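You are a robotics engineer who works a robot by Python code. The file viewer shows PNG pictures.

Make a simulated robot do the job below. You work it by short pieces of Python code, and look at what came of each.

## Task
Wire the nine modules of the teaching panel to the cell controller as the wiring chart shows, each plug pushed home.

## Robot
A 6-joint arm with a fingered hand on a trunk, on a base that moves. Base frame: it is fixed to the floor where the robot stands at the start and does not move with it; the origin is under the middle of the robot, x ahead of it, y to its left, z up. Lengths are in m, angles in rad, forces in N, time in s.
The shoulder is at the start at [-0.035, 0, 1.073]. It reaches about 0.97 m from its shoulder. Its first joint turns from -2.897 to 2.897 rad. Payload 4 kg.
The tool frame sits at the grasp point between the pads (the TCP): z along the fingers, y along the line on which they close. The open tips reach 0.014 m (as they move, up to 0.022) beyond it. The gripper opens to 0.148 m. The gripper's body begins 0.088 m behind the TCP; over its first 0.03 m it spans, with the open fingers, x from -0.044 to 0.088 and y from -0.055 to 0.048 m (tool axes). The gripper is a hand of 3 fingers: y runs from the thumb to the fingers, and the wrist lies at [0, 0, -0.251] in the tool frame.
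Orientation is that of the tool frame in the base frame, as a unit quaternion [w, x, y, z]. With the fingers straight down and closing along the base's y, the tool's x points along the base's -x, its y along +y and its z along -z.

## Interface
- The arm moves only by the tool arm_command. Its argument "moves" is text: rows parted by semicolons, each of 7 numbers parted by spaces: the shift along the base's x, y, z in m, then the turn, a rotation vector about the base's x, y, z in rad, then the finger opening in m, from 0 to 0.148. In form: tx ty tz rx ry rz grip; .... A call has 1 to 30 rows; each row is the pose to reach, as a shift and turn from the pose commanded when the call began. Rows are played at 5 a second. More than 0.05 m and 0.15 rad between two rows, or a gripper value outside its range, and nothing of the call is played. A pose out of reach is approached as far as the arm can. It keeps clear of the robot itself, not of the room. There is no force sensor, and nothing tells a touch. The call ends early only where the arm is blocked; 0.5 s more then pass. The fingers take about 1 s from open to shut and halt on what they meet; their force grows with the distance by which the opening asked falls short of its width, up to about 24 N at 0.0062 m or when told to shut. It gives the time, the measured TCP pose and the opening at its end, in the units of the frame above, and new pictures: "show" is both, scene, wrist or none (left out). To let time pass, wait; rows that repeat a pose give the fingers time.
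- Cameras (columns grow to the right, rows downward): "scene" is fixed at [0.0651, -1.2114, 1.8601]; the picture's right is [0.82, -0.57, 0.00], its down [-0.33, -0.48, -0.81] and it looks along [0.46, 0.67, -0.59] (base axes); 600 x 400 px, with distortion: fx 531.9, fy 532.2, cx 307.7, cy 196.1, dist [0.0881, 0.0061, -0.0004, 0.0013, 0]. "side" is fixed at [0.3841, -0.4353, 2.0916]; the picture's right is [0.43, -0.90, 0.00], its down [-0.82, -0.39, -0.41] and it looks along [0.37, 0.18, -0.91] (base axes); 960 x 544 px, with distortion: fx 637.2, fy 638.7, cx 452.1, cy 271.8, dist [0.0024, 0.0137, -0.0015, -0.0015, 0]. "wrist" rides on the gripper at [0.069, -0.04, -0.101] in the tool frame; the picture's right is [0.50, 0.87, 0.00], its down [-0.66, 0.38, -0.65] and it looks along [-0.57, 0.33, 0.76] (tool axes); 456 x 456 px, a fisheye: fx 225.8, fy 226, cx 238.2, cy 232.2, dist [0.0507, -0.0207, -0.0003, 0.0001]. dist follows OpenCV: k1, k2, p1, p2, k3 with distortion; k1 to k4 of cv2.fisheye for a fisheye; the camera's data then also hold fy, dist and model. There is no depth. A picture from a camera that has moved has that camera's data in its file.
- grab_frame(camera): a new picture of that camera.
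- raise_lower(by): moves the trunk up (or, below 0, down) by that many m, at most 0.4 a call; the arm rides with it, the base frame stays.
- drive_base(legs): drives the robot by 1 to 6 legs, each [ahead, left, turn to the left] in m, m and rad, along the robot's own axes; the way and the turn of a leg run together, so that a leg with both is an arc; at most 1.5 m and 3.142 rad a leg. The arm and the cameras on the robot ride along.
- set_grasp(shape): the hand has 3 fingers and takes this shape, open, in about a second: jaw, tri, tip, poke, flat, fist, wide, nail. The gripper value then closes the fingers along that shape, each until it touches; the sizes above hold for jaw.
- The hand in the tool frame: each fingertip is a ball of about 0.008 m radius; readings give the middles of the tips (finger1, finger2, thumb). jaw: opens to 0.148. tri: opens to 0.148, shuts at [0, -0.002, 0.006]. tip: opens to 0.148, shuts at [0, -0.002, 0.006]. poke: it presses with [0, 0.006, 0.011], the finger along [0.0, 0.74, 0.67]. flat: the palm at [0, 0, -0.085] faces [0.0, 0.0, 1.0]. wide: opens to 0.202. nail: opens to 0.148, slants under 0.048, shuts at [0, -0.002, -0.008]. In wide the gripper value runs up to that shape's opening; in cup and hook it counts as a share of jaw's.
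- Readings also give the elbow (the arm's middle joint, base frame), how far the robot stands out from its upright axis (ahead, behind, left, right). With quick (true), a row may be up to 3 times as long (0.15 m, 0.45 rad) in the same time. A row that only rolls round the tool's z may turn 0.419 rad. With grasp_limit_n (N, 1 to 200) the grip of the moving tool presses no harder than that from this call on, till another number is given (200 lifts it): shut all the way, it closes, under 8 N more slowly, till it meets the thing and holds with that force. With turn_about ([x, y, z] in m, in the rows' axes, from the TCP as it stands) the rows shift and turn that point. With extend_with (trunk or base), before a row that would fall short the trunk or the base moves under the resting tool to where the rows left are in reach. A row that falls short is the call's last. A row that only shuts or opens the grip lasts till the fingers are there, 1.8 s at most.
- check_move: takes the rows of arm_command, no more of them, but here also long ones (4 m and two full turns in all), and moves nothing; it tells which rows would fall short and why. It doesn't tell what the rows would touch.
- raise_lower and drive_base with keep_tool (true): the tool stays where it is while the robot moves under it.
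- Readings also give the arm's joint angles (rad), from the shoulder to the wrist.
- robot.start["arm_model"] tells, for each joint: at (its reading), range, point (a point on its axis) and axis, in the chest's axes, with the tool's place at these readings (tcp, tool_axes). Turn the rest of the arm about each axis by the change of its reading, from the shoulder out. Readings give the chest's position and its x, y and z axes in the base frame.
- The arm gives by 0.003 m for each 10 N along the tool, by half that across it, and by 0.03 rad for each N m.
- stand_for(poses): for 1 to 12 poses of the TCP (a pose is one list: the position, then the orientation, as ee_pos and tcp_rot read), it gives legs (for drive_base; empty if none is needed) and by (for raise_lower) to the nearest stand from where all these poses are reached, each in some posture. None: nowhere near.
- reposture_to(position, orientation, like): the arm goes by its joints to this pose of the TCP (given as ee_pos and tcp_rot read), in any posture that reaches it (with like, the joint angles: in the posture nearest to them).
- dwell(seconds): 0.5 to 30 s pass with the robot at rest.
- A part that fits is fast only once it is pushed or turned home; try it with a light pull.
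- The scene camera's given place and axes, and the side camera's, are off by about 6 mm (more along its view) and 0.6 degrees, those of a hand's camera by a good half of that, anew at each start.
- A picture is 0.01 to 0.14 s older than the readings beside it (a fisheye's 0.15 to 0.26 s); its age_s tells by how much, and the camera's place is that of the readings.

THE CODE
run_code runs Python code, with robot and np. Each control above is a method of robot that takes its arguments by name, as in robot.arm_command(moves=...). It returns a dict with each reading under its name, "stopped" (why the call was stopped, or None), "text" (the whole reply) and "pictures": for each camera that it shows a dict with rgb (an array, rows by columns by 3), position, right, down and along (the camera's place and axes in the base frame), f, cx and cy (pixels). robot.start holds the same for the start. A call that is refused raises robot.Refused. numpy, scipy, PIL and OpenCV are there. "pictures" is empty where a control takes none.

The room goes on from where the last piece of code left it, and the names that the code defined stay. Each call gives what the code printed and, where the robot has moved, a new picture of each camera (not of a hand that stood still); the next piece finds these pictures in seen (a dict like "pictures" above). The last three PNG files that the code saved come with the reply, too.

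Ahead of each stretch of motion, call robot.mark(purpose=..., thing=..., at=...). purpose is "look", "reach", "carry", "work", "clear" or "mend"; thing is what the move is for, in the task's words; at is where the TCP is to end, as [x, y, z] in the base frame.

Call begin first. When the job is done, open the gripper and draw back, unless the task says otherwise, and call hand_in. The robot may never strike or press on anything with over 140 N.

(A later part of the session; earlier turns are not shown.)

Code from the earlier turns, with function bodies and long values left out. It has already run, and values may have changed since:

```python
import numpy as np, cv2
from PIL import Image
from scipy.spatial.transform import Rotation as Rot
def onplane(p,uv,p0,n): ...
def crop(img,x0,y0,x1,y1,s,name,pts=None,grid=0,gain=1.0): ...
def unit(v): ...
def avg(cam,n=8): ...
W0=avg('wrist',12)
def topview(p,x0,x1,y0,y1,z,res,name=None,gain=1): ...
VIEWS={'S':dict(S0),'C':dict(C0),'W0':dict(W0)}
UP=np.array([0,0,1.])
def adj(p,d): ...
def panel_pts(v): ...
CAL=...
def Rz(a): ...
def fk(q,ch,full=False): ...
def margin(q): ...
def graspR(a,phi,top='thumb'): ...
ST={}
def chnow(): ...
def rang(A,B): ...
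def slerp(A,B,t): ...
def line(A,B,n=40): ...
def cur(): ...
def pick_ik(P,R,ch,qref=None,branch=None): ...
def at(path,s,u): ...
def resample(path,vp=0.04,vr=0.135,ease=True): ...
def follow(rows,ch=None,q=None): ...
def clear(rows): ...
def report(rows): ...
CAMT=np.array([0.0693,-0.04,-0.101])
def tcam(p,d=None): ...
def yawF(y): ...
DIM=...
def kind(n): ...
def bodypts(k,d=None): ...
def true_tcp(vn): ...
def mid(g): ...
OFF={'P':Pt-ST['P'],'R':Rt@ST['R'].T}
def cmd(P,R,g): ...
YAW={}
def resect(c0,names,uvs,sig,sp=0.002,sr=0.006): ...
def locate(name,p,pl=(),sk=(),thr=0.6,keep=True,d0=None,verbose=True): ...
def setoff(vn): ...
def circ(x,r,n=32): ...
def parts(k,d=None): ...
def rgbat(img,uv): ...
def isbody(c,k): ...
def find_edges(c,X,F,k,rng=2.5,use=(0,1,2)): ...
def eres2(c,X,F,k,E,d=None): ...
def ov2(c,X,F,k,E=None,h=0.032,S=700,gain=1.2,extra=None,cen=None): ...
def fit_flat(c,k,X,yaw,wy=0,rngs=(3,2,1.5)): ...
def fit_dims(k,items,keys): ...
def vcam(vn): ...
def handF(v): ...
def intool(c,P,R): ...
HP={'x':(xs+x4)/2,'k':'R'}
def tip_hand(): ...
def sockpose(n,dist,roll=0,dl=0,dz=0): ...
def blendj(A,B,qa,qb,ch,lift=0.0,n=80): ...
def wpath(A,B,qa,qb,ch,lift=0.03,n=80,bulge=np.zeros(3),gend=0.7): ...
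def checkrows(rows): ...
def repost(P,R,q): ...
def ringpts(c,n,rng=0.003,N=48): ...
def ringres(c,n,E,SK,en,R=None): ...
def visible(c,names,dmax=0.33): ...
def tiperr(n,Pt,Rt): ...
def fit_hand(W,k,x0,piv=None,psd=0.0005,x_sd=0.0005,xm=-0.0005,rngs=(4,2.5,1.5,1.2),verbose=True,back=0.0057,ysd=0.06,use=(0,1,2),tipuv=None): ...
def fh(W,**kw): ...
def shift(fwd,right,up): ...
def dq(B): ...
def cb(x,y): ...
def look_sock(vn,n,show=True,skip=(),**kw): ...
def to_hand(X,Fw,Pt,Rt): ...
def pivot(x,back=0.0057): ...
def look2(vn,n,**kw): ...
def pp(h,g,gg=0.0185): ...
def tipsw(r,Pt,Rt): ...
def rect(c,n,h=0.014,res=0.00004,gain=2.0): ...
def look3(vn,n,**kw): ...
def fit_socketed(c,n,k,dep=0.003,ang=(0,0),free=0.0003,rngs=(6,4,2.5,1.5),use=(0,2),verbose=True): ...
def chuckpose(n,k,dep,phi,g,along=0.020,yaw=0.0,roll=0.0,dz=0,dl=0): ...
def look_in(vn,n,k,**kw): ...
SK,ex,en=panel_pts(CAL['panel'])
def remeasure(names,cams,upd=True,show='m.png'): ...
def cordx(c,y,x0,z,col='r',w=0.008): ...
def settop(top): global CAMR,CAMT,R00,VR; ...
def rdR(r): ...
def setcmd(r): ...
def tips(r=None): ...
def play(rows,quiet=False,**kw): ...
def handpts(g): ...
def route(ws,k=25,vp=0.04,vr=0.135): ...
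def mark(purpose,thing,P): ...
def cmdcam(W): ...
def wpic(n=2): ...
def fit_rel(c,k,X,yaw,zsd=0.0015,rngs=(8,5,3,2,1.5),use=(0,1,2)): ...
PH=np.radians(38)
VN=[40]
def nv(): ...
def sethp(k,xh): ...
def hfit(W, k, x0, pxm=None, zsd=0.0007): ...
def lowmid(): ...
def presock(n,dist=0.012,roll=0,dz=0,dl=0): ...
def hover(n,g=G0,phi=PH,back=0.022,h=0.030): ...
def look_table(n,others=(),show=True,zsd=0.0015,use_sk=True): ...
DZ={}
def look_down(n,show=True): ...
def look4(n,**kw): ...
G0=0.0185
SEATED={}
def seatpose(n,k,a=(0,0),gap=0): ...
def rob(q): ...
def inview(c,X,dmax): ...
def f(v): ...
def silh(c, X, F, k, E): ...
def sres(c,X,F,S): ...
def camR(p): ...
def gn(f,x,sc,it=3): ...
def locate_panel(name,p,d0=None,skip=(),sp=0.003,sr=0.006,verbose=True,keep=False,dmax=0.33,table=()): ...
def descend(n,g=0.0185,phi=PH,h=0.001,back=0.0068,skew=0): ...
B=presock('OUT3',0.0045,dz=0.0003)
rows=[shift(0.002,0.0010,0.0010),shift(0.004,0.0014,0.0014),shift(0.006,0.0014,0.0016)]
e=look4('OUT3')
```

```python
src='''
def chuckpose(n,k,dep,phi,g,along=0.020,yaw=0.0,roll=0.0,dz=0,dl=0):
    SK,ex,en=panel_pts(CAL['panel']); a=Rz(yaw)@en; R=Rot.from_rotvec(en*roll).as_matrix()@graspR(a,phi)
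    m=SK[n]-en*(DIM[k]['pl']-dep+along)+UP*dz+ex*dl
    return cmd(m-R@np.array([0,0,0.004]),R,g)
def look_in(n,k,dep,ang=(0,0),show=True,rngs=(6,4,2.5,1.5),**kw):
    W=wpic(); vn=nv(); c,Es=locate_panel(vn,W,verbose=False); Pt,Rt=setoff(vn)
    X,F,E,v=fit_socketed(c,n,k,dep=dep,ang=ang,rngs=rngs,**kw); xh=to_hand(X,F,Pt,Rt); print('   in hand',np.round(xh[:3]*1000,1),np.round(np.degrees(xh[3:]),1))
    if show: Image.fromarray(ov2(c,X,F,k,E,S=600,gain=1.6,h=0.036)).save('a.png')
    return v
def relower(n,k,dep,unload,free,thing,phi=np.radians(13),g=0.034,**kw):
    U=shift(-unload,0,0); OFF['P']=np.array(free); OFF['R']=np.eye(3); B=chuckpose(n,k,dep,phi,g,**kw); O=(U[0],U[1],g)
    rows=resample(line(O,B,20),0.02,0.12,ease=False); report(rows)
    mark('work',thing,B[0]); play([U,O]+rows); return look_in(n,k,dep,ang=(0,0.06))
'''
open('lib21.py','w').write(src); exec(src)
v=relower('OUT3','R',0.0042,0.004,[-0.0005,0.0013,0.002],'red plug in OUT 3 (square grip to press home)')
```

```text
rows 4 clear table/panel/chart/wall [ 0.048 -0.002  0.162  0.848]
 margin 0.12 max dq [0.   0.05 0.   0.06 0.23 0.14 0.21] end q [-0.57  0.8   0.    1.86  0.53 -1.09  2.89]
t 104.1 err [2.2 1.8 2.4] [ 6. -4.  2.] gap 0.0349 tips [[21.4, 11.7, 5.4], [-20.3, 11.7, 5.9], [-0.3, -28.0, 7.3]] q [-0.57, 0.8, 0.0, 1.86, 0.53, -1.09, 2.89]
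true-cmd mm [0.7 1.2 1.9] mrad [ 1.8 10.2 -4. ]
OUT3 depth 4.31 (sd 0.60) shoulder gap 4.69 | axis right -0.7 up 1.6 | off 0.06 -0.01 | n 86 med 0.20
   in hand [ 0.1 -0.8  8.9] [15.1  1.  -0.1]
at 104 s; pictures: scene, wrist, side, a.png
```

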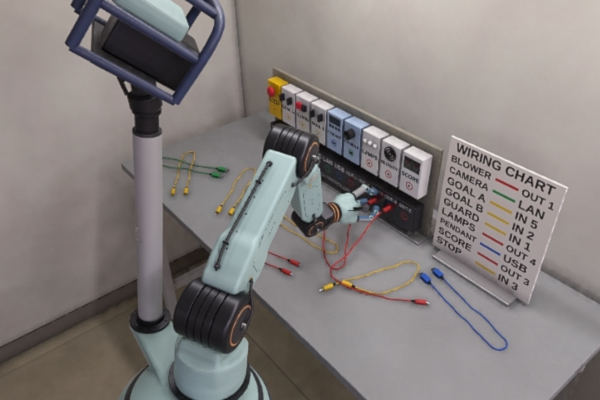

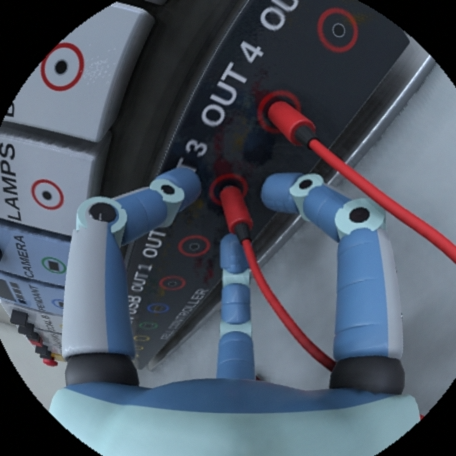

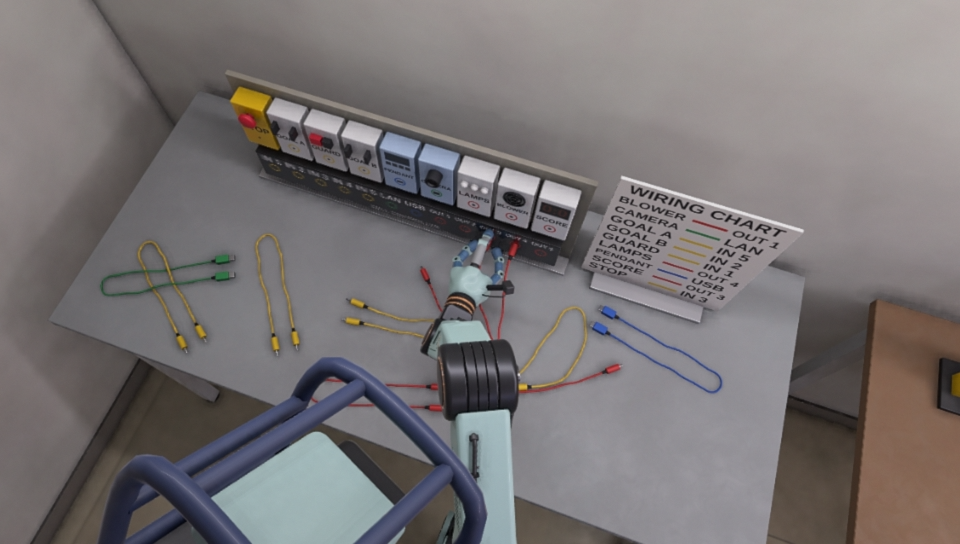

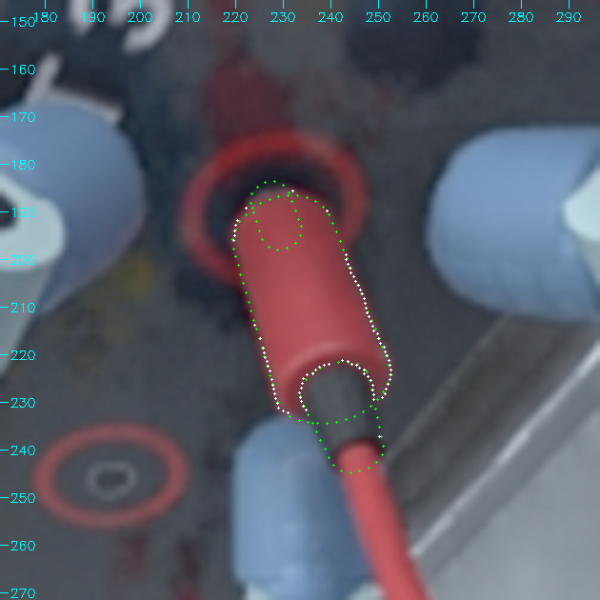

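```python
src='''
def seat(n,k,dep,thing,over=0.0085,dz=0.0,dl=0.0,g1=0.016,pull=0.0015):
    f0=OFF['P']@en; d=DIM[k]['pl']-dep+over; S0=shift(0,dl,dz)
    rows=[(S0[0],S0[1],g1),(S0[0],S0[1],0.0)]+[(S0[0]+en*d*t,S0[1],0.0) for t in (0.3,0.6,0.85,1.0)]
    mark('work',thing,rows[-1][0]); play(rows,grasp_limit_n=200)
    v=look_in(n,k,DIM[k]['pl']-0.0005,rngs=(4,2.5,1.5)); load=f0-OFF['P']@en; print('load mm %.1f'%(load*1000))
    if DIM[k]['pl']-v[0]>0.0012: print('NOT HOME YET'); return v,f0
    return tug(n,k,f0,thing,pull),f0
def tug(n,k,f0,thing,pull=0.0015):
    load=f0-OFF['P']@en; B=shift(-load-pull-0.0008,0,0); mark('work',thing+' (light pull)',B[0]); play([B])
    v=look_in(n,k,DIM[k]['pl']-0.0005,rngs=(4,2.5,1.5)); print('pull mm %.1f'%((OFF['P']@en-f0)*1000)); return v
'''
open('lib22.py','w').write(src); exec(src)
v,f0=seat('OUT3','R',0.0043,'red plug in OUT 3',dz=0.0003)
```

```text
t 106.1 err [-3.9 -0.   2.2] [ 2. -3. -0.] gap 0.017 tips [[9.6, 6.3, 2.8], [-8.6, 6.2, 2.9], [-0.4, -11.1, 3.0]] q [-0.56, 0.8, 0.0, 1.84, 0.53, -1.07, 2.88]
true-cmd mm [-7.8  0.   2.5] mrad [ 3.3 -4.5  3.3]
OUT3 depth 9.34 (sd 0.88) shoulder gap -0.34 | axis right 2.0 up 1.5 | off -0.11 0.05 | n 51 med 0.25
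   in hand [-1.1 -0.   9.5] [14.3 -2.2 -0.2]
load mm 8.6
t 106.6 err [5.3 0.7 2.4] [ 5. -5. -0.] gap 0.0168 tips [[9.6, 6.3, 2.8], [-10.4, 6.4, 3.5], [-0.3, -11.7, 4.9]] q [-0.57, 0.8, 0.0, 1.85, 0.53, -1.08, 2.89]
true-cmd mm [3.8 1.1 2.5] mrad [ 3.4 -4.7  3.2]
OUT3 depth 10.62 (sd 0.93) shoulder gap -1.62 | axis right 1.5 up 1.3 | off -0.07 0.04 | n 45 med 0.25
   in hand [-1.  -0.2  9.9] [14.  -1.6 -0.2]
pull mm 3.1
at 107 s; pictures: scene, wrist, side, a.png
```

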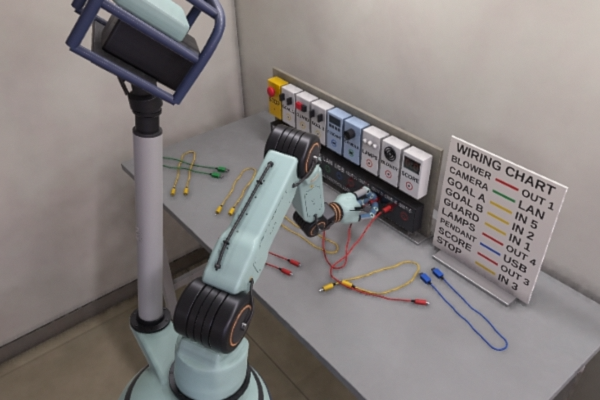

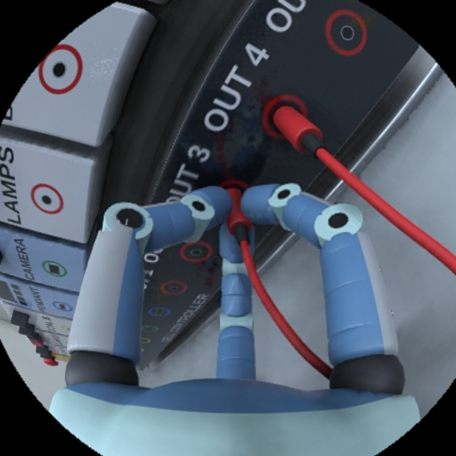

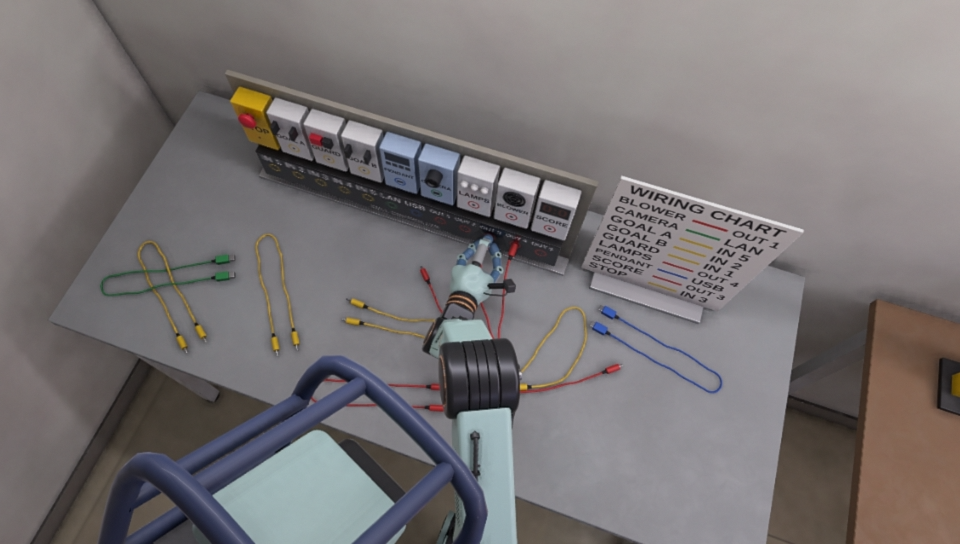

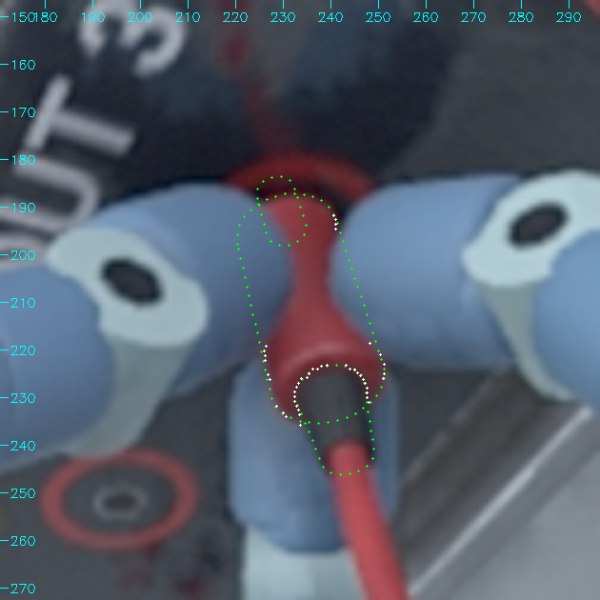

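```python
SEATED['OUT3']='R'
print(VN)
t=tcam(VIEWS['W52'])
for uv in ([202,208.5],[132,219]):
    print([np.round(onplane(t,uv,[x,0,0],[1,0,0])[0]*1000,1) for x in (0.008,0.010)])
t=tcam(VIEWS['W48'])
for uv in ([189.5,200],[123,217]):
    print([np.round(onplane(t,uv,[x,0,0],[1,0,0])[0]*1000,1) for x in (0.008,0.010)])
S=adj(avg('side',8),CAL['S']); C=adj(avg('scene',8),CAL['C'])
a=crop(VIEWS['W52']['rgb'],90,160,260,290,5,None,gain=1.5,grid=10)
b=crop(S['rgb'],400,135,600,265,5,None,gain=1.2,grid=20)
Image.fromarray(np.hstack([a,b])).save('a.png')
a=topview(S,0.50,1.02,-0.70,0.1,0.823,0.0008,'t.png',gain=1.2)
```

```text
[56]
[array([  8. , -21.4, -14.7]), array([ 10. , -21.9, -17.5])]
[array([  8. , -45.4, -37.4]), array([ 10. , -45. , -39.5])]
[array([  8. , -27.8, -12.6]), array([ 10. , -28.1, -15.6])]
[array([  8. , -48.5, -38.2]), array([ 10. , -48. , -40.3])]
at 107 s; pictures: a.png, t.png
```

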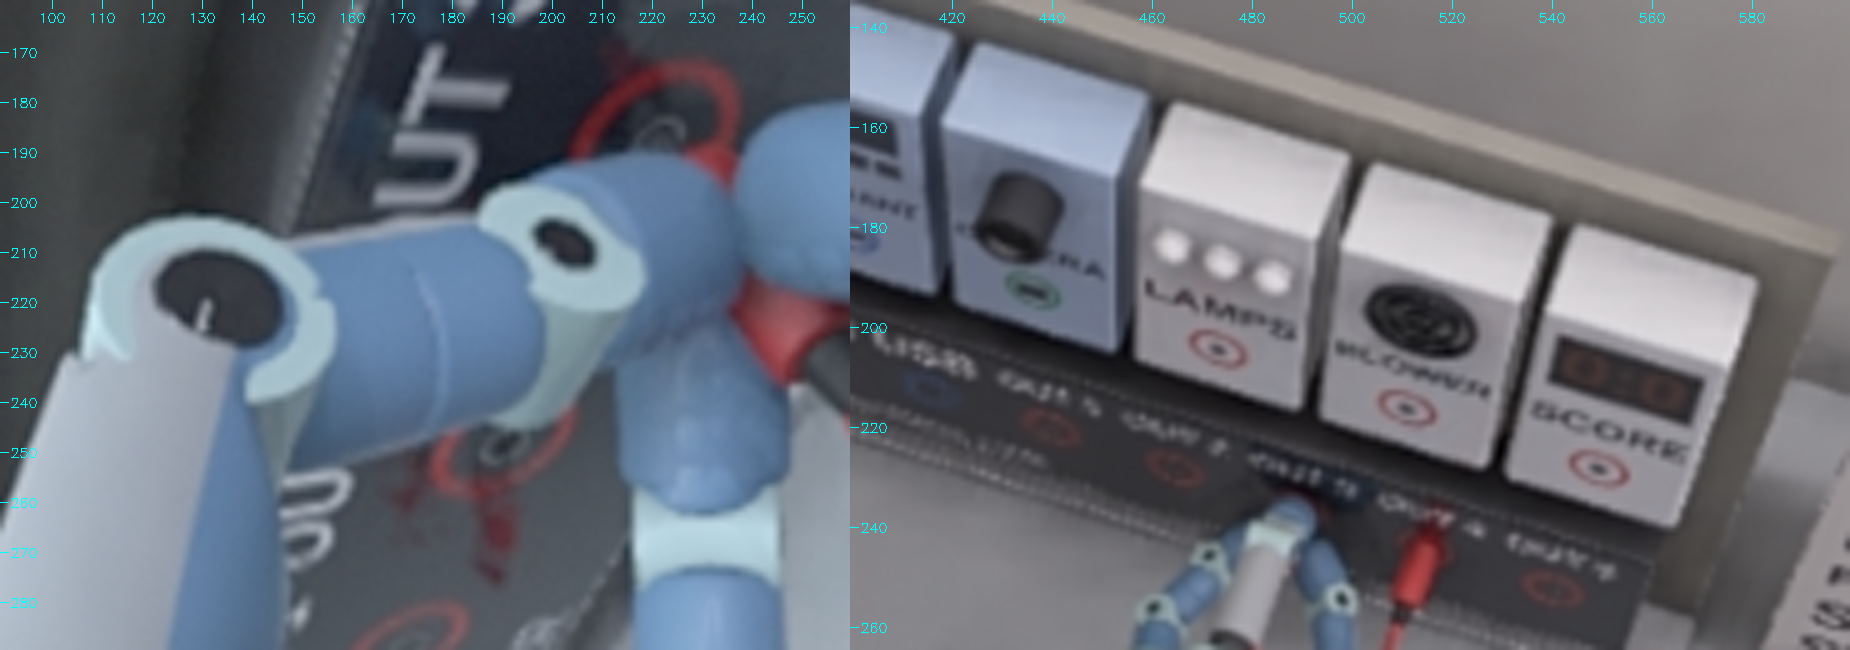

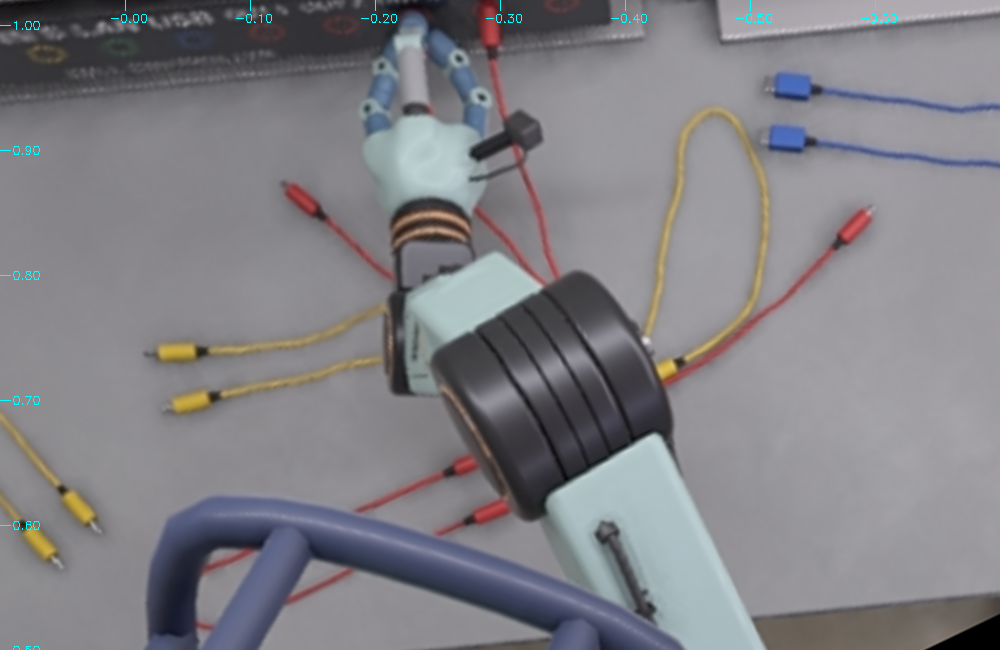

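```python
src='''
from scipy.interpolate import PchipInterpolator
def handpts(g):
    r=g/2+0.008; L=[]
    for a in (30,150,270):
        u=np.array([np.cos(np.radians(a)),np.sin(np.radians(a)),0]); Z=np.array([0,0,1.])
        L+=[(u*r+Z*0.006,0.008),(u*(0.017+0.66*r)-Z*0.014,0.0095),(u*(0.043+0.32*r)-Z*0.039,0.011),(u*0.036-Z*0.09,0.017)]
    L+=[(np.array([0,0,-0.115]),0.048),(np.array([0,0,-0.175]),0.055),(np.array([0,0,-0.251]),0.065),(CAMT*1.05,0.022)]
    return np.array([l[0] for l in L]),np.array([l[1] for l in L])
def posik(P,q,ch):
    q=q.copy()
    for it in range(15):
        p,R=fk(q,ch); e=P-p
        if np.linalg.norm(e)<1e-6: break
        J=np.array([(fk(q+1e-5*np.eye(7)[i],ch)[0]-p)/1e-5 for i in (0,1,3)]).T
        q[[0,1,3]]+=np.clip(np.linalg.solve(J.T@J+1e-6*np.eye(3),J.T@e),-.2,.2)
    return q
def rows_between(path,s,a,b,ein,eout):
    L=b-a
    if L<1e-6: return []
    n=max(1,int(np.ceil(L)))
    while True:
        w=np.ones(n)
        if ein: w=np.minimum(w,(np.arange(n)+1)/2.5)
        if eout: w=np.minimum(w,(n-np.arange(n))/3.0)
        if w.sum()>=L-1e-9: break
        n+=1
    return [at(path,s,a+u) for u in np.cumsum(w)/w.sum()*L]
def jroute(ws,qs,vp=0.04,vr=0.135,vq=0.33,n=90,k=12,ch=None):
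    # ws: poses; qs: their joint vectors (branch chosen); the wrist joints are blended, the TCP follows the polyline
    ch=ch or chnow(); Y=np.array([np.r_[w[0],q[4:],w[2]] for w,q in zip(ws,qs)])
    u=np.r_[0,np.cumsum([max(np.linalg.norm(b[:3]-a[:3])/vp,np.abs(b[3:6]-a[3:6]).max()/0.22,0.8) for a,b in zip(Y[:-1],Y[1:])])]
    t=np.linspace(0,u[-1],n); Z=np.array([np.interp(t,u,Y[:,i]) for i in range(7)]).T
    for it in range(k): Z[1:-1]=(Z[:-2]+2*Z[1:-1]+Z[2:])/4
    q=qs[0].copy(); path=[]; Q=[]
    for z in Z:
        q[4:]=z[3:6]; q=posik(z[:3],q,ch); p,R=fk(q,ch); path.append((p,R,z[6])); Q.append(q.copy())
    Q=np.array(Q); path[-1]=ws[-1]
    s=np.r_[0,np.cumsum([max(np.linalg.norm(b[0]-a[0])/vp,rang(a[1],b[1])/vr,np.abs(dq_).max()/vq,1e-6) for a,b,dq_ in zip(path[:-1],path[1:],np.diff(Q,axis=0))])]
    i=np.where(Q[:-1,5]*Q[1:,5]<0)[0]
    if len(i):
        i=i[0]; sc=s[i]+(s[i+1]-s[i])*Q[i,5]/(Q[i,5]-Q[i+1,5]); a,b=sc-0.27,sc+0.79
        rows=rows_between(path,s,0,a,True,False); nc=len(rows); rows+=[at(path,s,b)]+rows_between(path,s,b,s[-1],False,True)
        print('crossing at row',nc,'q6 %.3f -> %.3f'%(np.interp(a,s,Q[:,5]),np.interp(b,s,Q[:,5])),'q5,q7',np.round(Q[i,[4,6]],2))
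    else: rows=rows_between(path,s,0,s[-1],True,True)
    c=clear(rows); print('rows',len(rows),'clear',np.round(c.min(0),3),'margin %.2f'%min(margin(q) for q in Q),'min|q6| %.2f'%np.abs(Q[:,5]).min(),'end q',np.round(Q[-1],2))
    return rows
def qof(w,b,ch=None):
    q=pick_ik(w[0],w[1],ch or chnow(),branch=b); return q
'''
open('lib23.py','w').write(src); exec(src)
remeasure(['R1a'],[S],show=None)
OFF['P']=np.array([0.0005,0.001,0.003]); OFF['R']=np.eye(3)
A=(ST['P'].copy(),ST['R'].copy(),0.034); W1=(A[0]-en*0.020+UP*0.036,A[1],0.034)
H=hover('R1a',g=G0,back=0.026); H1=(H[0]+UP*0.03,H[1],G0)
ws=[A,W1,H1,H]; qs=[qof(A,-1),qof(W1,-1),qof(H1,1),qof(H,1)]; print(np.round(qs,2))
rows=jroute(ws,qs); print(np.round(follow(rows)[:,4:].T,2)); print(checkrows(rows))
print([round(float(np.degrees(-np.arcsin(r_[1][2,2])))) for r_ in rows])
```

```text
R1a [ 0.8581 -0.1435  0.8271] yaw 50.0 moved mm [-1.8  1.2] deg -1.4 n [53] med 0.07
[[-0.57  0.8   0.    1.86  0.53 -1.09  2.89]
 [-0.59  0.69  0.    1.95  0.56 -1.08  2.87]
 [-0.49  0.55  0.    1.98  2.53  0.46  0.24]
 [-0.48  0.61  0.    1.97  2.59  0.51  0.18]]
crossing at row 10 q6 -0.044 -> 0.136 q5,q7 [1.92 1.05]
rows 15 clear [0.02  0.014 0.178 0.817] margin 0.12 min|q6| 0.01 end q [-0.48  0.61  0.    1.97  2.59  0.51  0.18]
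[[ 0.54  0.61  0.75  0.89  1.04  1.19  1.36  1.52  1.7   1.88  2.12  2.29  2.48  2.56  2.59]
 [-1.08 -1.04 -0.94 -0.83 -0.71 -0.59 -0.46 -0.33 -0.19 -0.04  0.14  0.28  0.42  0.49  0.51]
 [ 2.88  2.79  2.62  2.43  2.23  2.03  1.81  1.58  1.35  1.11  0.8   0.56  0.31  0.2   0.18]]
every row is in reach
[13, 15, 20, 26, 32, 38, 44, 49, 52, 52, 49, 45, 40, 38, 38]
at 107 s; pictures: scene, wrist, side
```

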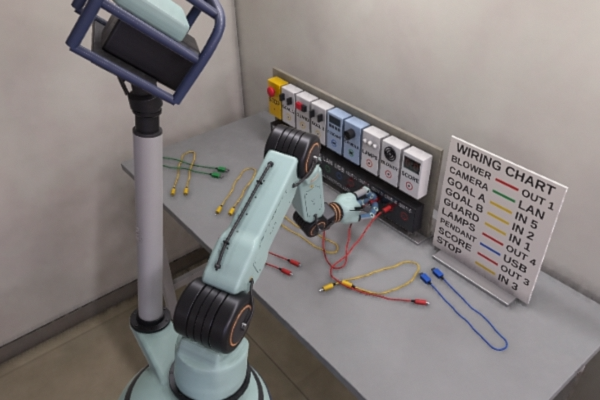

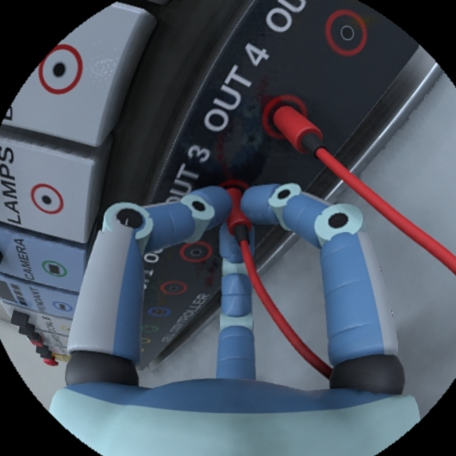

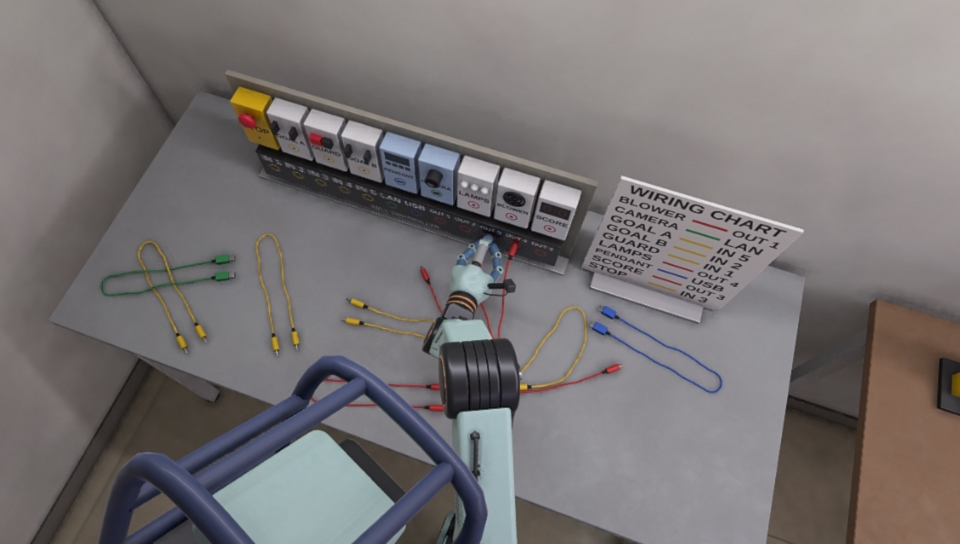

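```python
G0=0.0195
H=hover('R1a',g=G0,back=0.026); H1=(H[0]+UP*0.03,H[1],G0)
ws=[A,W1,H1,H]; qs=[qof(A,-1),qof(W1,-1),qof(H1,1),qof(H,1)]; rows=jroute(ws,qs)
mark('clear','red plug in OUT 3',W1[0]); r=play([A],quiet=True)
mark('reach','red lead for SCORE - OUT 3',H[0]); r=play(rows,grasp_limit_n=13)
def look_table(n,others=(),show=True,zsd=0.0015,rngs=(8,5,3,2,1.5)):
    W=wpic(); vn=nv(); k=n[0]; c,Es=locate_panel(vn,W,table=others,dmax=0.4); setoff(vn)
    good=sum(len(e) for e in Es.values())>50
    X,y,E,sd,med=fit_rel(c,k,np.r_[CAL[n][:2],CAL['zp']+DZ.get(k,0)],YAW[n],zsd=0.0007 if good else zsd,rngs=rngs)
    print(vn,n,'shift',np.round((X-CAL[n])*1000,1),'yaw %.1f (was %.1f)'%(np.degrees(y),np.degrees(YAW[n])),'sd',np.round(sd*1000,1),'med %.2f'%med,len(E))
    OFF['P']=OFF['P']-UP*(X[2]-CAL['zp']-DZ.get(k,0)); OFF['R']=slerp(np.eye(3),OFF['R'],0.5); CAL[n]=np.r_[X[:2],CAL['zp']+DZ.get(k,0)]; YAW[n]=y
    if show: Image.fromarray(ov2(c,X,yawF(y),k,E,S=500,h=0.04,gain=1.5)).save('a.png')
    return X,y
look_table('R1a');
```

```text
crossing at row 10 q6 -0.044 -> 0.136 q5,q7 [1.92 1.05]
rows 15 clear [0.02  0.014 0.178 0.816] margin 0.12 min|q6| 0.01 end q [-0.48  0.61  0.    1.97  2.58  0.51  0.18]
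t 111.2 err [1.8 1.7 2.9] [ 2. -3. -5.] gap 0.0191 tips [[16.7, 9.2, 5.7], [-15.2, 9.4, 6.7], [-0.2, -18.2, 6.3]] q [-0.49, 0.62, 0.0, 1.97, 2.6, 0.51, 0.17]
W57 sd [0.5 1.  0.6 4.5 1.9 3.8] {'IN4': 17, 'IN5': 24, 'LAN': 26, 'USB': 48, 'OUT1': 48, 'GUARD': 14} med 0.24
true-cmd mm [3.4 1.  4.7] mrad [ 1.6 -5.5 -5.9]
W57 R1a shift [ 1.4 -0.3 -0.5] yaw 50.9 (was 50.0) sd [ 0.2  0.7  0.7 13.2] med 0.21 72
at 111 s; pictures: scene, wrist, side, a.png
```

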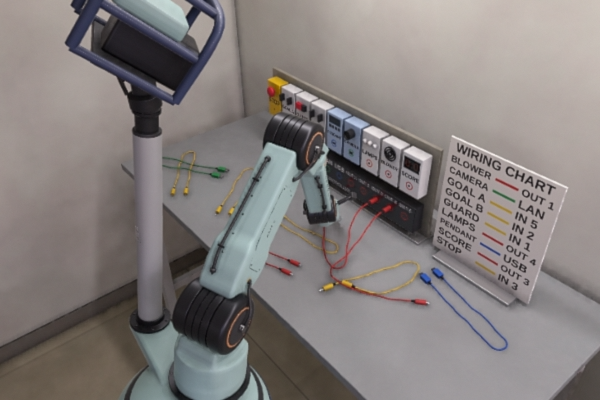

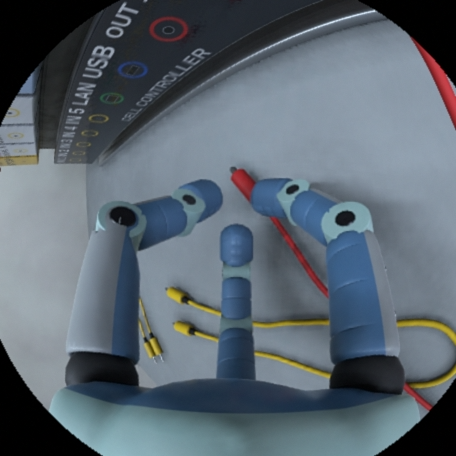

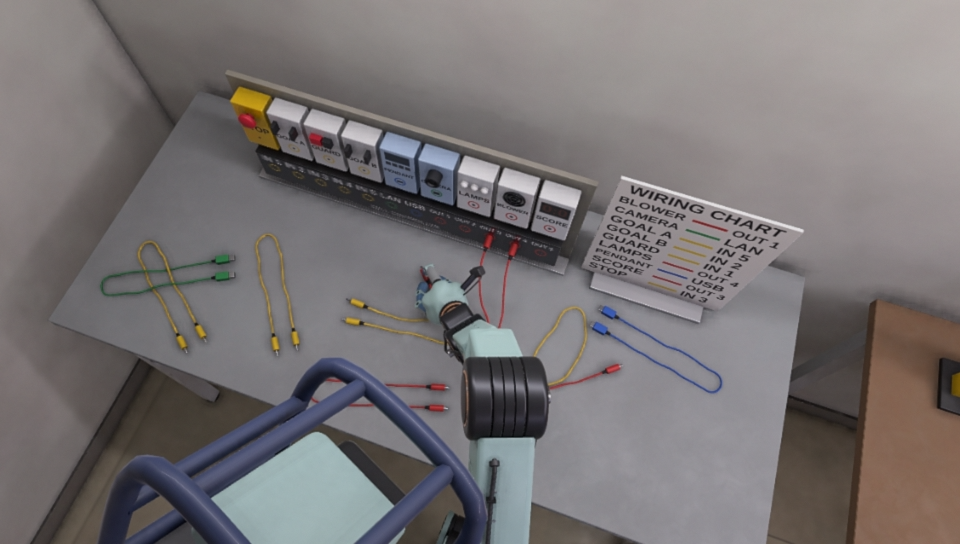

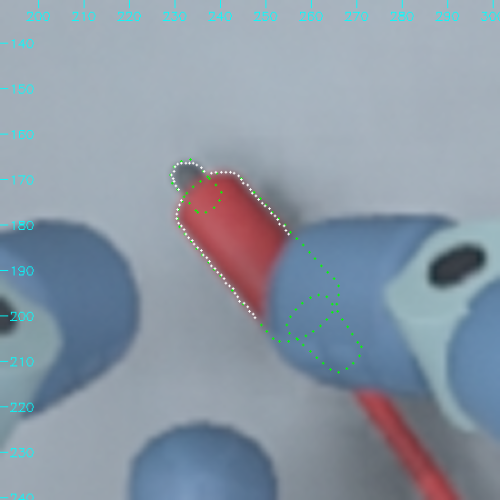

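```python
src='''
def look_down(n,show=True):
    W=wpic(); k=n[0]; Pt,Rt=ST['P']+OFF['P'],rdR(ST['r']); m=lowmid(); a=np.array([np.cos(YAW[n]),np.sin(YAW[n]),0])
    X0=Pt+Rt@m+a*BACK.get(k,0.006)-UP*ABOVE.get(k,0.0032); x0=to_hand(X0,yawF(YAW[n]),Pt,Rt)
    x,E=hfit(W,k,x0,zsd=0.0005); F=handF(x[3:]); d=F.T@(m-x[:3])
    print('tips mid rel. plug: along %.1f left %.1f above %.1f'%tuple(d*1000))
    if show: Image.fromarray(ov2(tcam(W),x[:3],F,k,E,S=500,h=0.04,gain=1.5)).save('d.png')
    return x,d,len(E)
BACK={}; ABOVE={}
def pick(n,thing,g0=0.0195,gh=0.012,h=0.001,skew=0,phi=None,back=0.0068,lim=13,purpose='reach',close=True):
    rows=descend(n,g=g0,h=h,skew=skew,phi=phi or PH,back=back); mark(purpose,thing,rows[-1][0]); play(rows)
    x,d,ne=look_down(n)
    if abs(d[1])>0.0028 or abs(d[0]+back)>0.004 or ne<40: raise RuntimeError('check the grasp')
    if close: shut(n,x,gh,lim)
    return x
def shut(n,x,gh=0.012,lim=13):
    m0=lowmid(); play([(ST['P'],ST['R'],gh)],grasp_limit_n=lim); x=np.array(x); F=handF(x[3:]); d=F.T@(m0-x[:3]); d[1]=0; d[2]+=0.0006
    x[4]*=0.6; x[:3]=lowmid()+[0,0.0008,0.0006]-handF(x[3:])@d; sethp(n[0],x)
'''
open('lib24.py','w').write(src); exec(src)
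T='red lead for SCORE - OUT 3'
x=pick('R1a',T)
OFF0=dict(P=np.array([-0.001,0.0015,0.002]),R=Rot.from_rotvec([0.0,-0.003,0.0]).as_matrix()); OFF.update(OFF0)
B=presock('SCORE',0.011); A=cur(); L=(A[0]+UP*0.04,A[1],0.012); B1=(B[0]-en*0.035-UP*0.004,B[1],0.012)
qL,qB=qof(L,1),qof(B1,-1); qM=(qL+qB)/2; PM=np.array([0.875,-0.235,0.975]); qM=posik(PM,qM,chnow())
ws=[A,L,(PM,fk(qM,chnow())[1],0.012),B1,B]; qs=[qof(A,1),qL,qM,qB,qof(B,-1)]; print(np.round(qs,2))
rows=jroute(ws,qs,k=14)
mark('carry',T,B[0]); r=play(rows); robot.grab_frame(camera='wrist')
e=look4('SCORE')
```

```text
t 112.5 err [0.7 1.1 8.2] [  6. -10.  -4.] gap 0.0194 tips [[14.6, 4.4, 3.1], [-15.3, 4.5, 4.7], [-0.2, -18.2, 6.3]] q [-0.49, 0.71, 0.0, 1.87, 2.57, 0.51, 0.19]
grip fit [ 0.5  1.8 12.9] [37.1 -1.6  0.1] pivot [0.3 5.3 8.4] n 128 med 0.30
tips mid rel. plug: along -8.8 left 0.6 above 3.3
t 113.6 err [0.3 2.1 5.3] [  6. -10.  -4.] gap 0.0163 tips [[10.8, 1.7, 2.5], [-12.1, 1.8, 2.6], [0.1, -9.2, 2.8]] q [-0.5, 0.72, 0.0, 1.86, 2.57, 0.51, 0.18]
[[-0.5   0.72  0.    1.86  2.57  0.51  0.19]
 [-0.5   0.63  0.    1.88  2.5   0.45  0.27]
 [-0.46  0.34  0.    1.9   1.64  0.06  1.38]
 [-0.36  0.24  0.    2.06  0.77 -0.32  2.49]
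 [-0.34  0.3   0.    1.94  0.88 -0.27  2.37]]
crossing at row 6 q6 0.028 -> -0.080 q5,q7 [1.52 1.53]
rows 12 clear [0.004 0.022 0.095 0.8  ] margin 0.29 min|q6| 0.00 end q [-0.34  0.3   0.    1.94  0.88 -0.27  2.37]
t 116.5 err [1.7 2.6 1.1] [ 3. -2. -1.] gap 0.0153 tips [[11.4, 2.6, 2.6], [-11.0, 3.4, 2.9], [-0.8, -7.5, 2.5]] q [-0.35, 0.3, 0.0, 1.93, 0.89, -0.27, 2.35]
true-cmd mm [-0.1  2.8  1.9] mrad [-1.  -1.5 -1.5]
centre [ 0.4  1.6 10. ] pitch/yaw/roll [37.7 -2.   0.1] sd [0.4 0.3 0.8 1.3 0.8 0.1] pinch [0.2 5.1 5.5] tip [  1.1 -12.4  28.2] n [17, 0, 19] med 0.15
tip: gap 12.75 right 0.12 up 0.62 mm | axis right 1.1 up 0.5 roll -0.0 deg
tips mid rel. plug: along -6.6 left -0.1 above 3.4
at 117 s; pictures: scene, wrist, side, d.png, a.png
```

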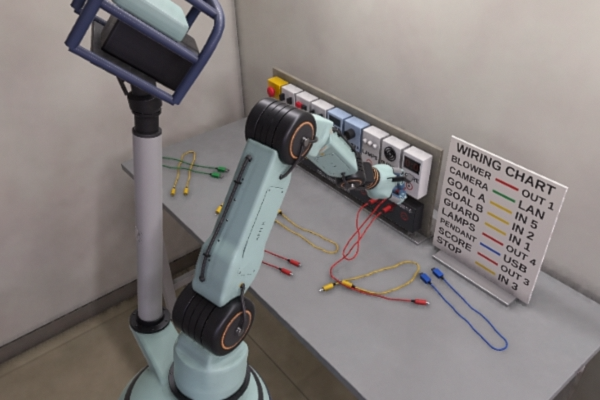

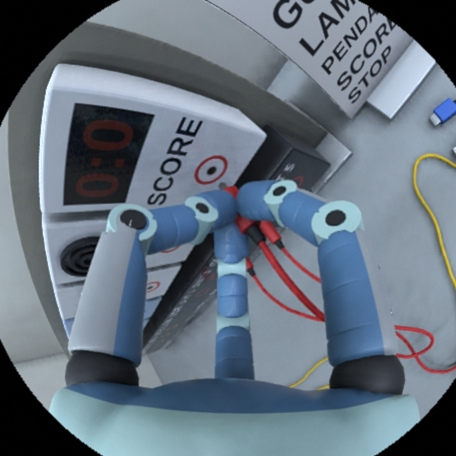

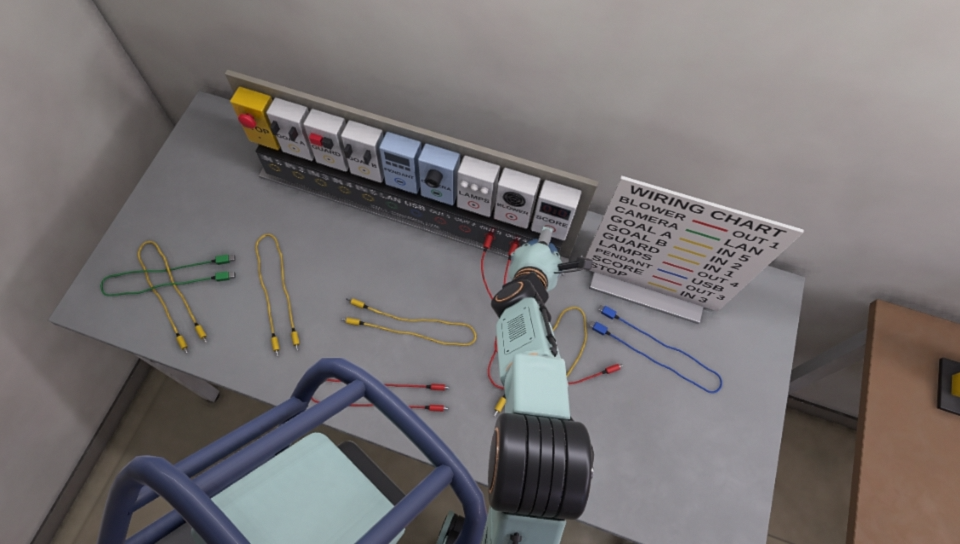

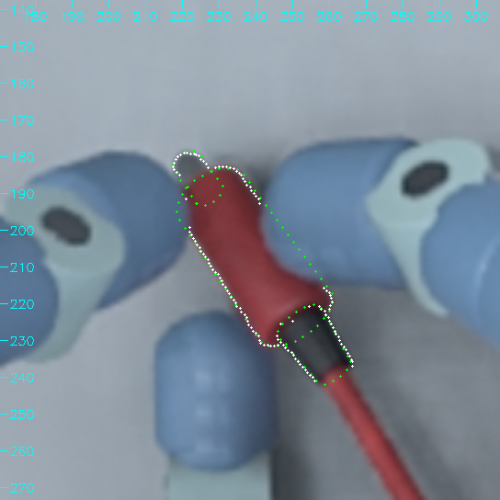

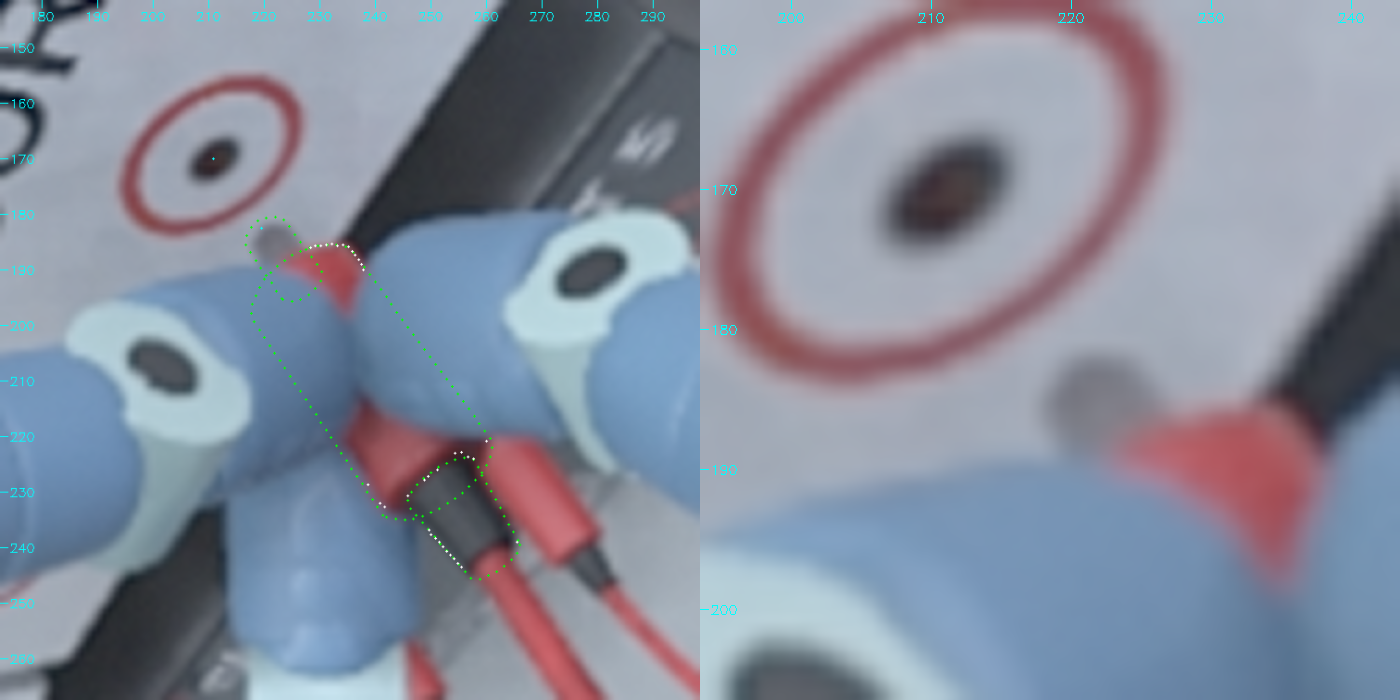

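```python
src='''
def parts(k,d=None):
    d=d or DIM[k]; L=d['L']; boot=np.vstack([circ(-L/2,d['b0']/2),circ(-L/2-d['bl'],d['b1']/2)])
    if k in 'RY':
        t=d['tip']; pin=np.vstack([circ(L/2,d['pd']/2,20)]+[circ(L/2+d['pl']-t*(1-np.sin(a)),max(d['pd']/2-t*(1-np.cos(a)),1e-4),20) for a in (0,0.5,1.0,1.57)])
    else: pin=np.array([[L/2+x,y*d['pw']/2,z*d['ph']/2] for x in (0,d['pl']) for y in (-1,1) for z in (-1,1)])
    return [bodypts(k,d),pin,boot]
def camray(n,P=None,R=None):
    SK,ex,en=panel_pts(CAL['panel'])
    if P is None: P,R=true_tcp('W%d'%VN[0])
    return unit(SK[n]-(P+R@tcam(W0)['position']))
def approach(n,thing,t=0.006,roll=0,level=1.0):
    SK,ex,en=panel_pts(CAL['panel']); P,R=sockpose(n,0,roll); R0=OFF['R']@ST['R']; R=slerp(R0,R,level); tp,F=tip_hand(); P=SK[n]-R@tp
    u=camray(n,P,R); B=cmd(P-u*t,R,ST['g']); HP['y0']=HP['x'][4]; mark('carry',thing,B[0]); play(line(cur(),B,3)[1:]); robot.grab_frame(camera='wrist')
def enter(n,thing,over=0.001,press=0.003):
    SK,ex,en=panel_pts(CAL['panel']); Pt,Rt=true_tcp('W%d'%VN[0]); tp,F=tip_hand(); d=Pt+Rt@tp-SK[n]; u=camray(n); t=-d@u
    print('along ray %.1f across'%(t*1e3),np.round((d+t*u)*1e3,1)); ul=u-en*(u@en); HP['y0']=HP['x'][4]; FREE[:]=OFF['P']
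    tg=[-u*0.002,u*over,u*over-ul*over*0.6+en*press]; rows=[(ST['P']+g-d,ST['R'].copy(),ST['g']) for g in tg]
    mark('work',thing,rows[-1][0]); play(rows); robot.grab_frame(camera='wrist')
def look5(n,**kw):
    e=look4(n,**kw); X,F,E,v=fit_socketed(vcam('W%d'%VN[0]),n,HP['k'],dep=max(-e[0],0),rngs=(3,2,1.5)); print('load %.1f'%((FREE-OFF['P'])@en*1e3)); return e,v
def feed(n,v,thing,d=0.006,gain=0.8,up=0.0004):
    l=0.027; a,b=np.clip(v[1:3]*l*gain,-0.002,0.002); b+=up
    rows=[shift(d*t,a*s,b*s) for t,s in ((1/3,0.7),(2/3,1),(1,1))]; mark('work',thing,rows[-1][0]); play(rows); robot.grab_frame(camera='wrist')
FREE=np.zeros(3)
'''
open('lib25.py','w').write(src); exec(src); DIM['R'].update(tip=0.0018,pl=0.0090); DIM['Y'].update(tip=0.0015)
W=VIEWS['W%d'%VN[0]]; fh(W,xm=HP['xm'],y0=HP['y0'],x_sd=0.0005,ysd=0.04,use=(0,1,2),rngs=(2,1.5)); tiperr('SCORE',*true_tcp('W%d'%VN[0]))
approach('SCORE','red plug into SCORE'); e=look4('SCORE',use=(0,1,2))
```

```text
centre [ 0.2  1.7 10.7] pitch/yaw/roll [34.8 -0.2  0.1] sd [0.4 0.3 0.7 1.  0.7 0.1] pinch [0.1 4.9 6. ] tip [  0.3 -11.5  29.5] n [20, 17, 17] med 0.14
tip: gap 12.31 right -0.78 up -0.95 mm | axis right -0.7 up -2.4 roll -0.1 deg
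t 117.5 err [1.3 2.  2.3] [ 4. -7. -5.] gap 0.0153 tips [[11.4, 2.6, 2.6], [-11.0, 3.4, 2.9], [-0.3, -8.2, 2.9]] q [-0.34, 0.31, 0.0, 1.93, 0.78, -0.32, 2.47]
true-cmd mm [-1.1  1.4  1.4] mrad [ 0.8 -3.1 -6.3]
centre [0.4 1.2 9.9] pitch/yaw/roll [39.7 -2.6  0.1] sd [0.4 0.3 0.7 1.  0.7 0.1] pinch [0.2 4.9 5.6] tip [  1.5 -13.5  27.6] n [18, 16, 18] med 0.24
tip: gap 5.24 right 5.41 up 6.17 mm | axis right 2.6 up 5.0 roll 0.1 deg
tips mid rel. plug: along -6.7 left -0.1 above 3.2
at 117 s; pictures: scene, wrist, side, a.png
```

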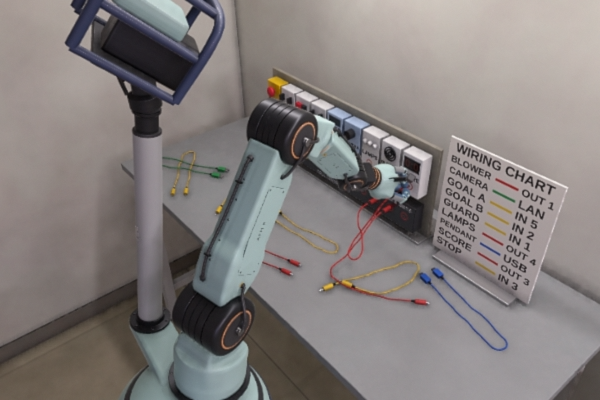

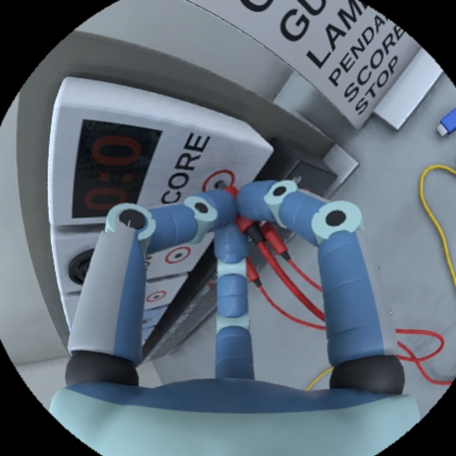

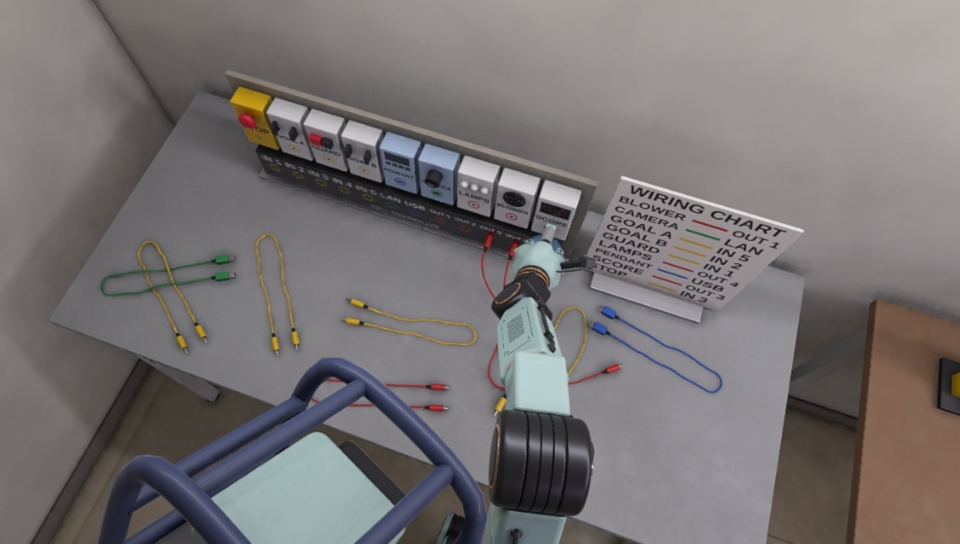

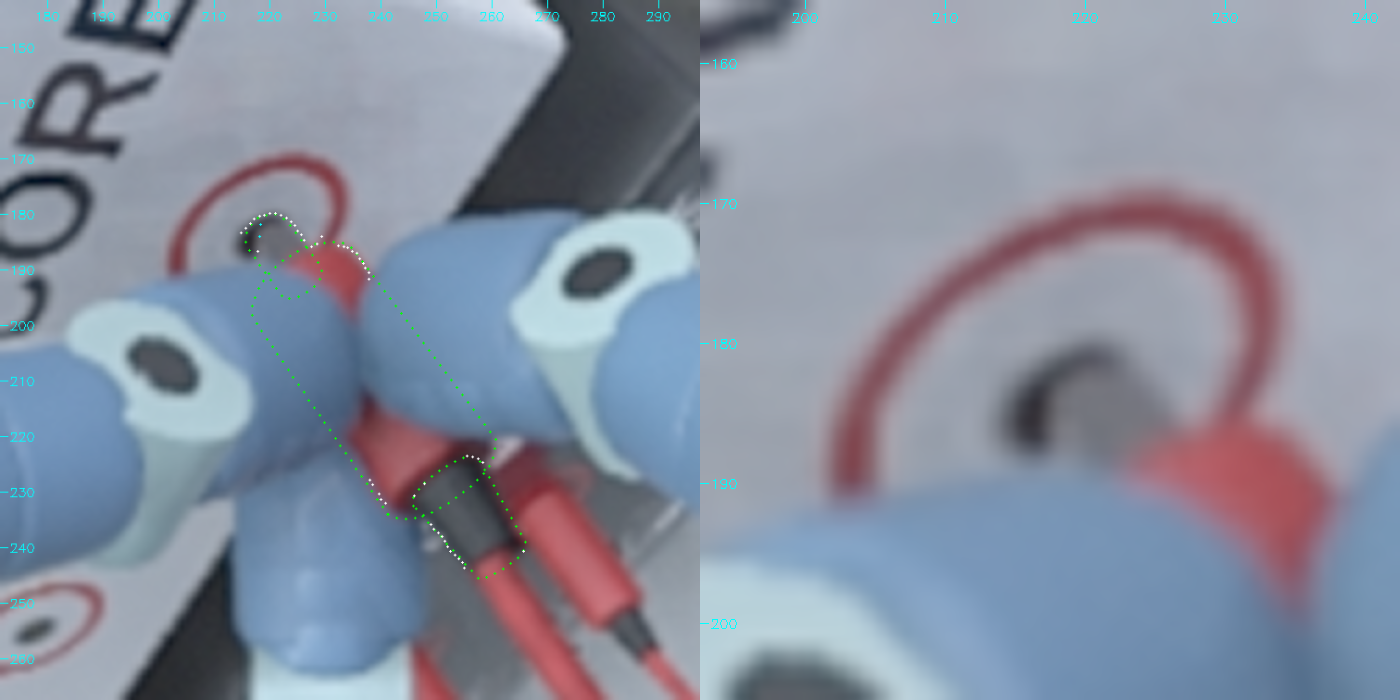

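```python
HP['x']=np.array([0.0003,0.00165,0.0104,np.radians(35.9),np.radians(-0.9),0]); tiperr('SCORE',*true_tcp('W%d'%VN[0]))
enter('SCORE','red plug into SCORE'); e,v=look5('SCORE')
```

```text
tip: gap 5.01 right 4.62 up 4.03 mm | axis right 0.9 up 1.2 roll -0.0 deg
along ray 7.8 across [-0.  -1.1 -0.9]
t 118.6 err [-1.9  1.5  2.1] [ 4. -6. -8.] gap 0.0144 tips [[11.2, 4.0, 2.9], [-11.0, 3.5, 2.7], [-0.3, -8.2, 2.9]] q [-0.35, 0.34, 0.0, 1.91, 0.81, -0.32, 2.45]
true-cmd mm [-2.5  1.   2.7] mrad [ 0.5 -2.5 -7.8]
centre [0.5 2.2 9.4] pitch/yaw/roll [38.8 -3.   0. ] sd [0.4 0.3 0.7 1.4 0.9 0.1] pinch [0.2 5.8 5. ] tip [  1.7 -12.2  27.3] n [18, 0, 24] med 0.15
tip: gap -0.99 right 1.12 up 2.24 mm | axis right 3.1 up 4.0 roll -0.1 deg
tips mid rel. plug: along -6.1 left 0.1 above 2.9
SCORE depth 2.81 (sd 0.52) shoulder gap 6.19 | axis right 5.7 up 6.7 | off 0.04 0.04 | n 51 med 0.31
load 1.4
at 119 s; pictures: scene, wrist, side, a.png
```

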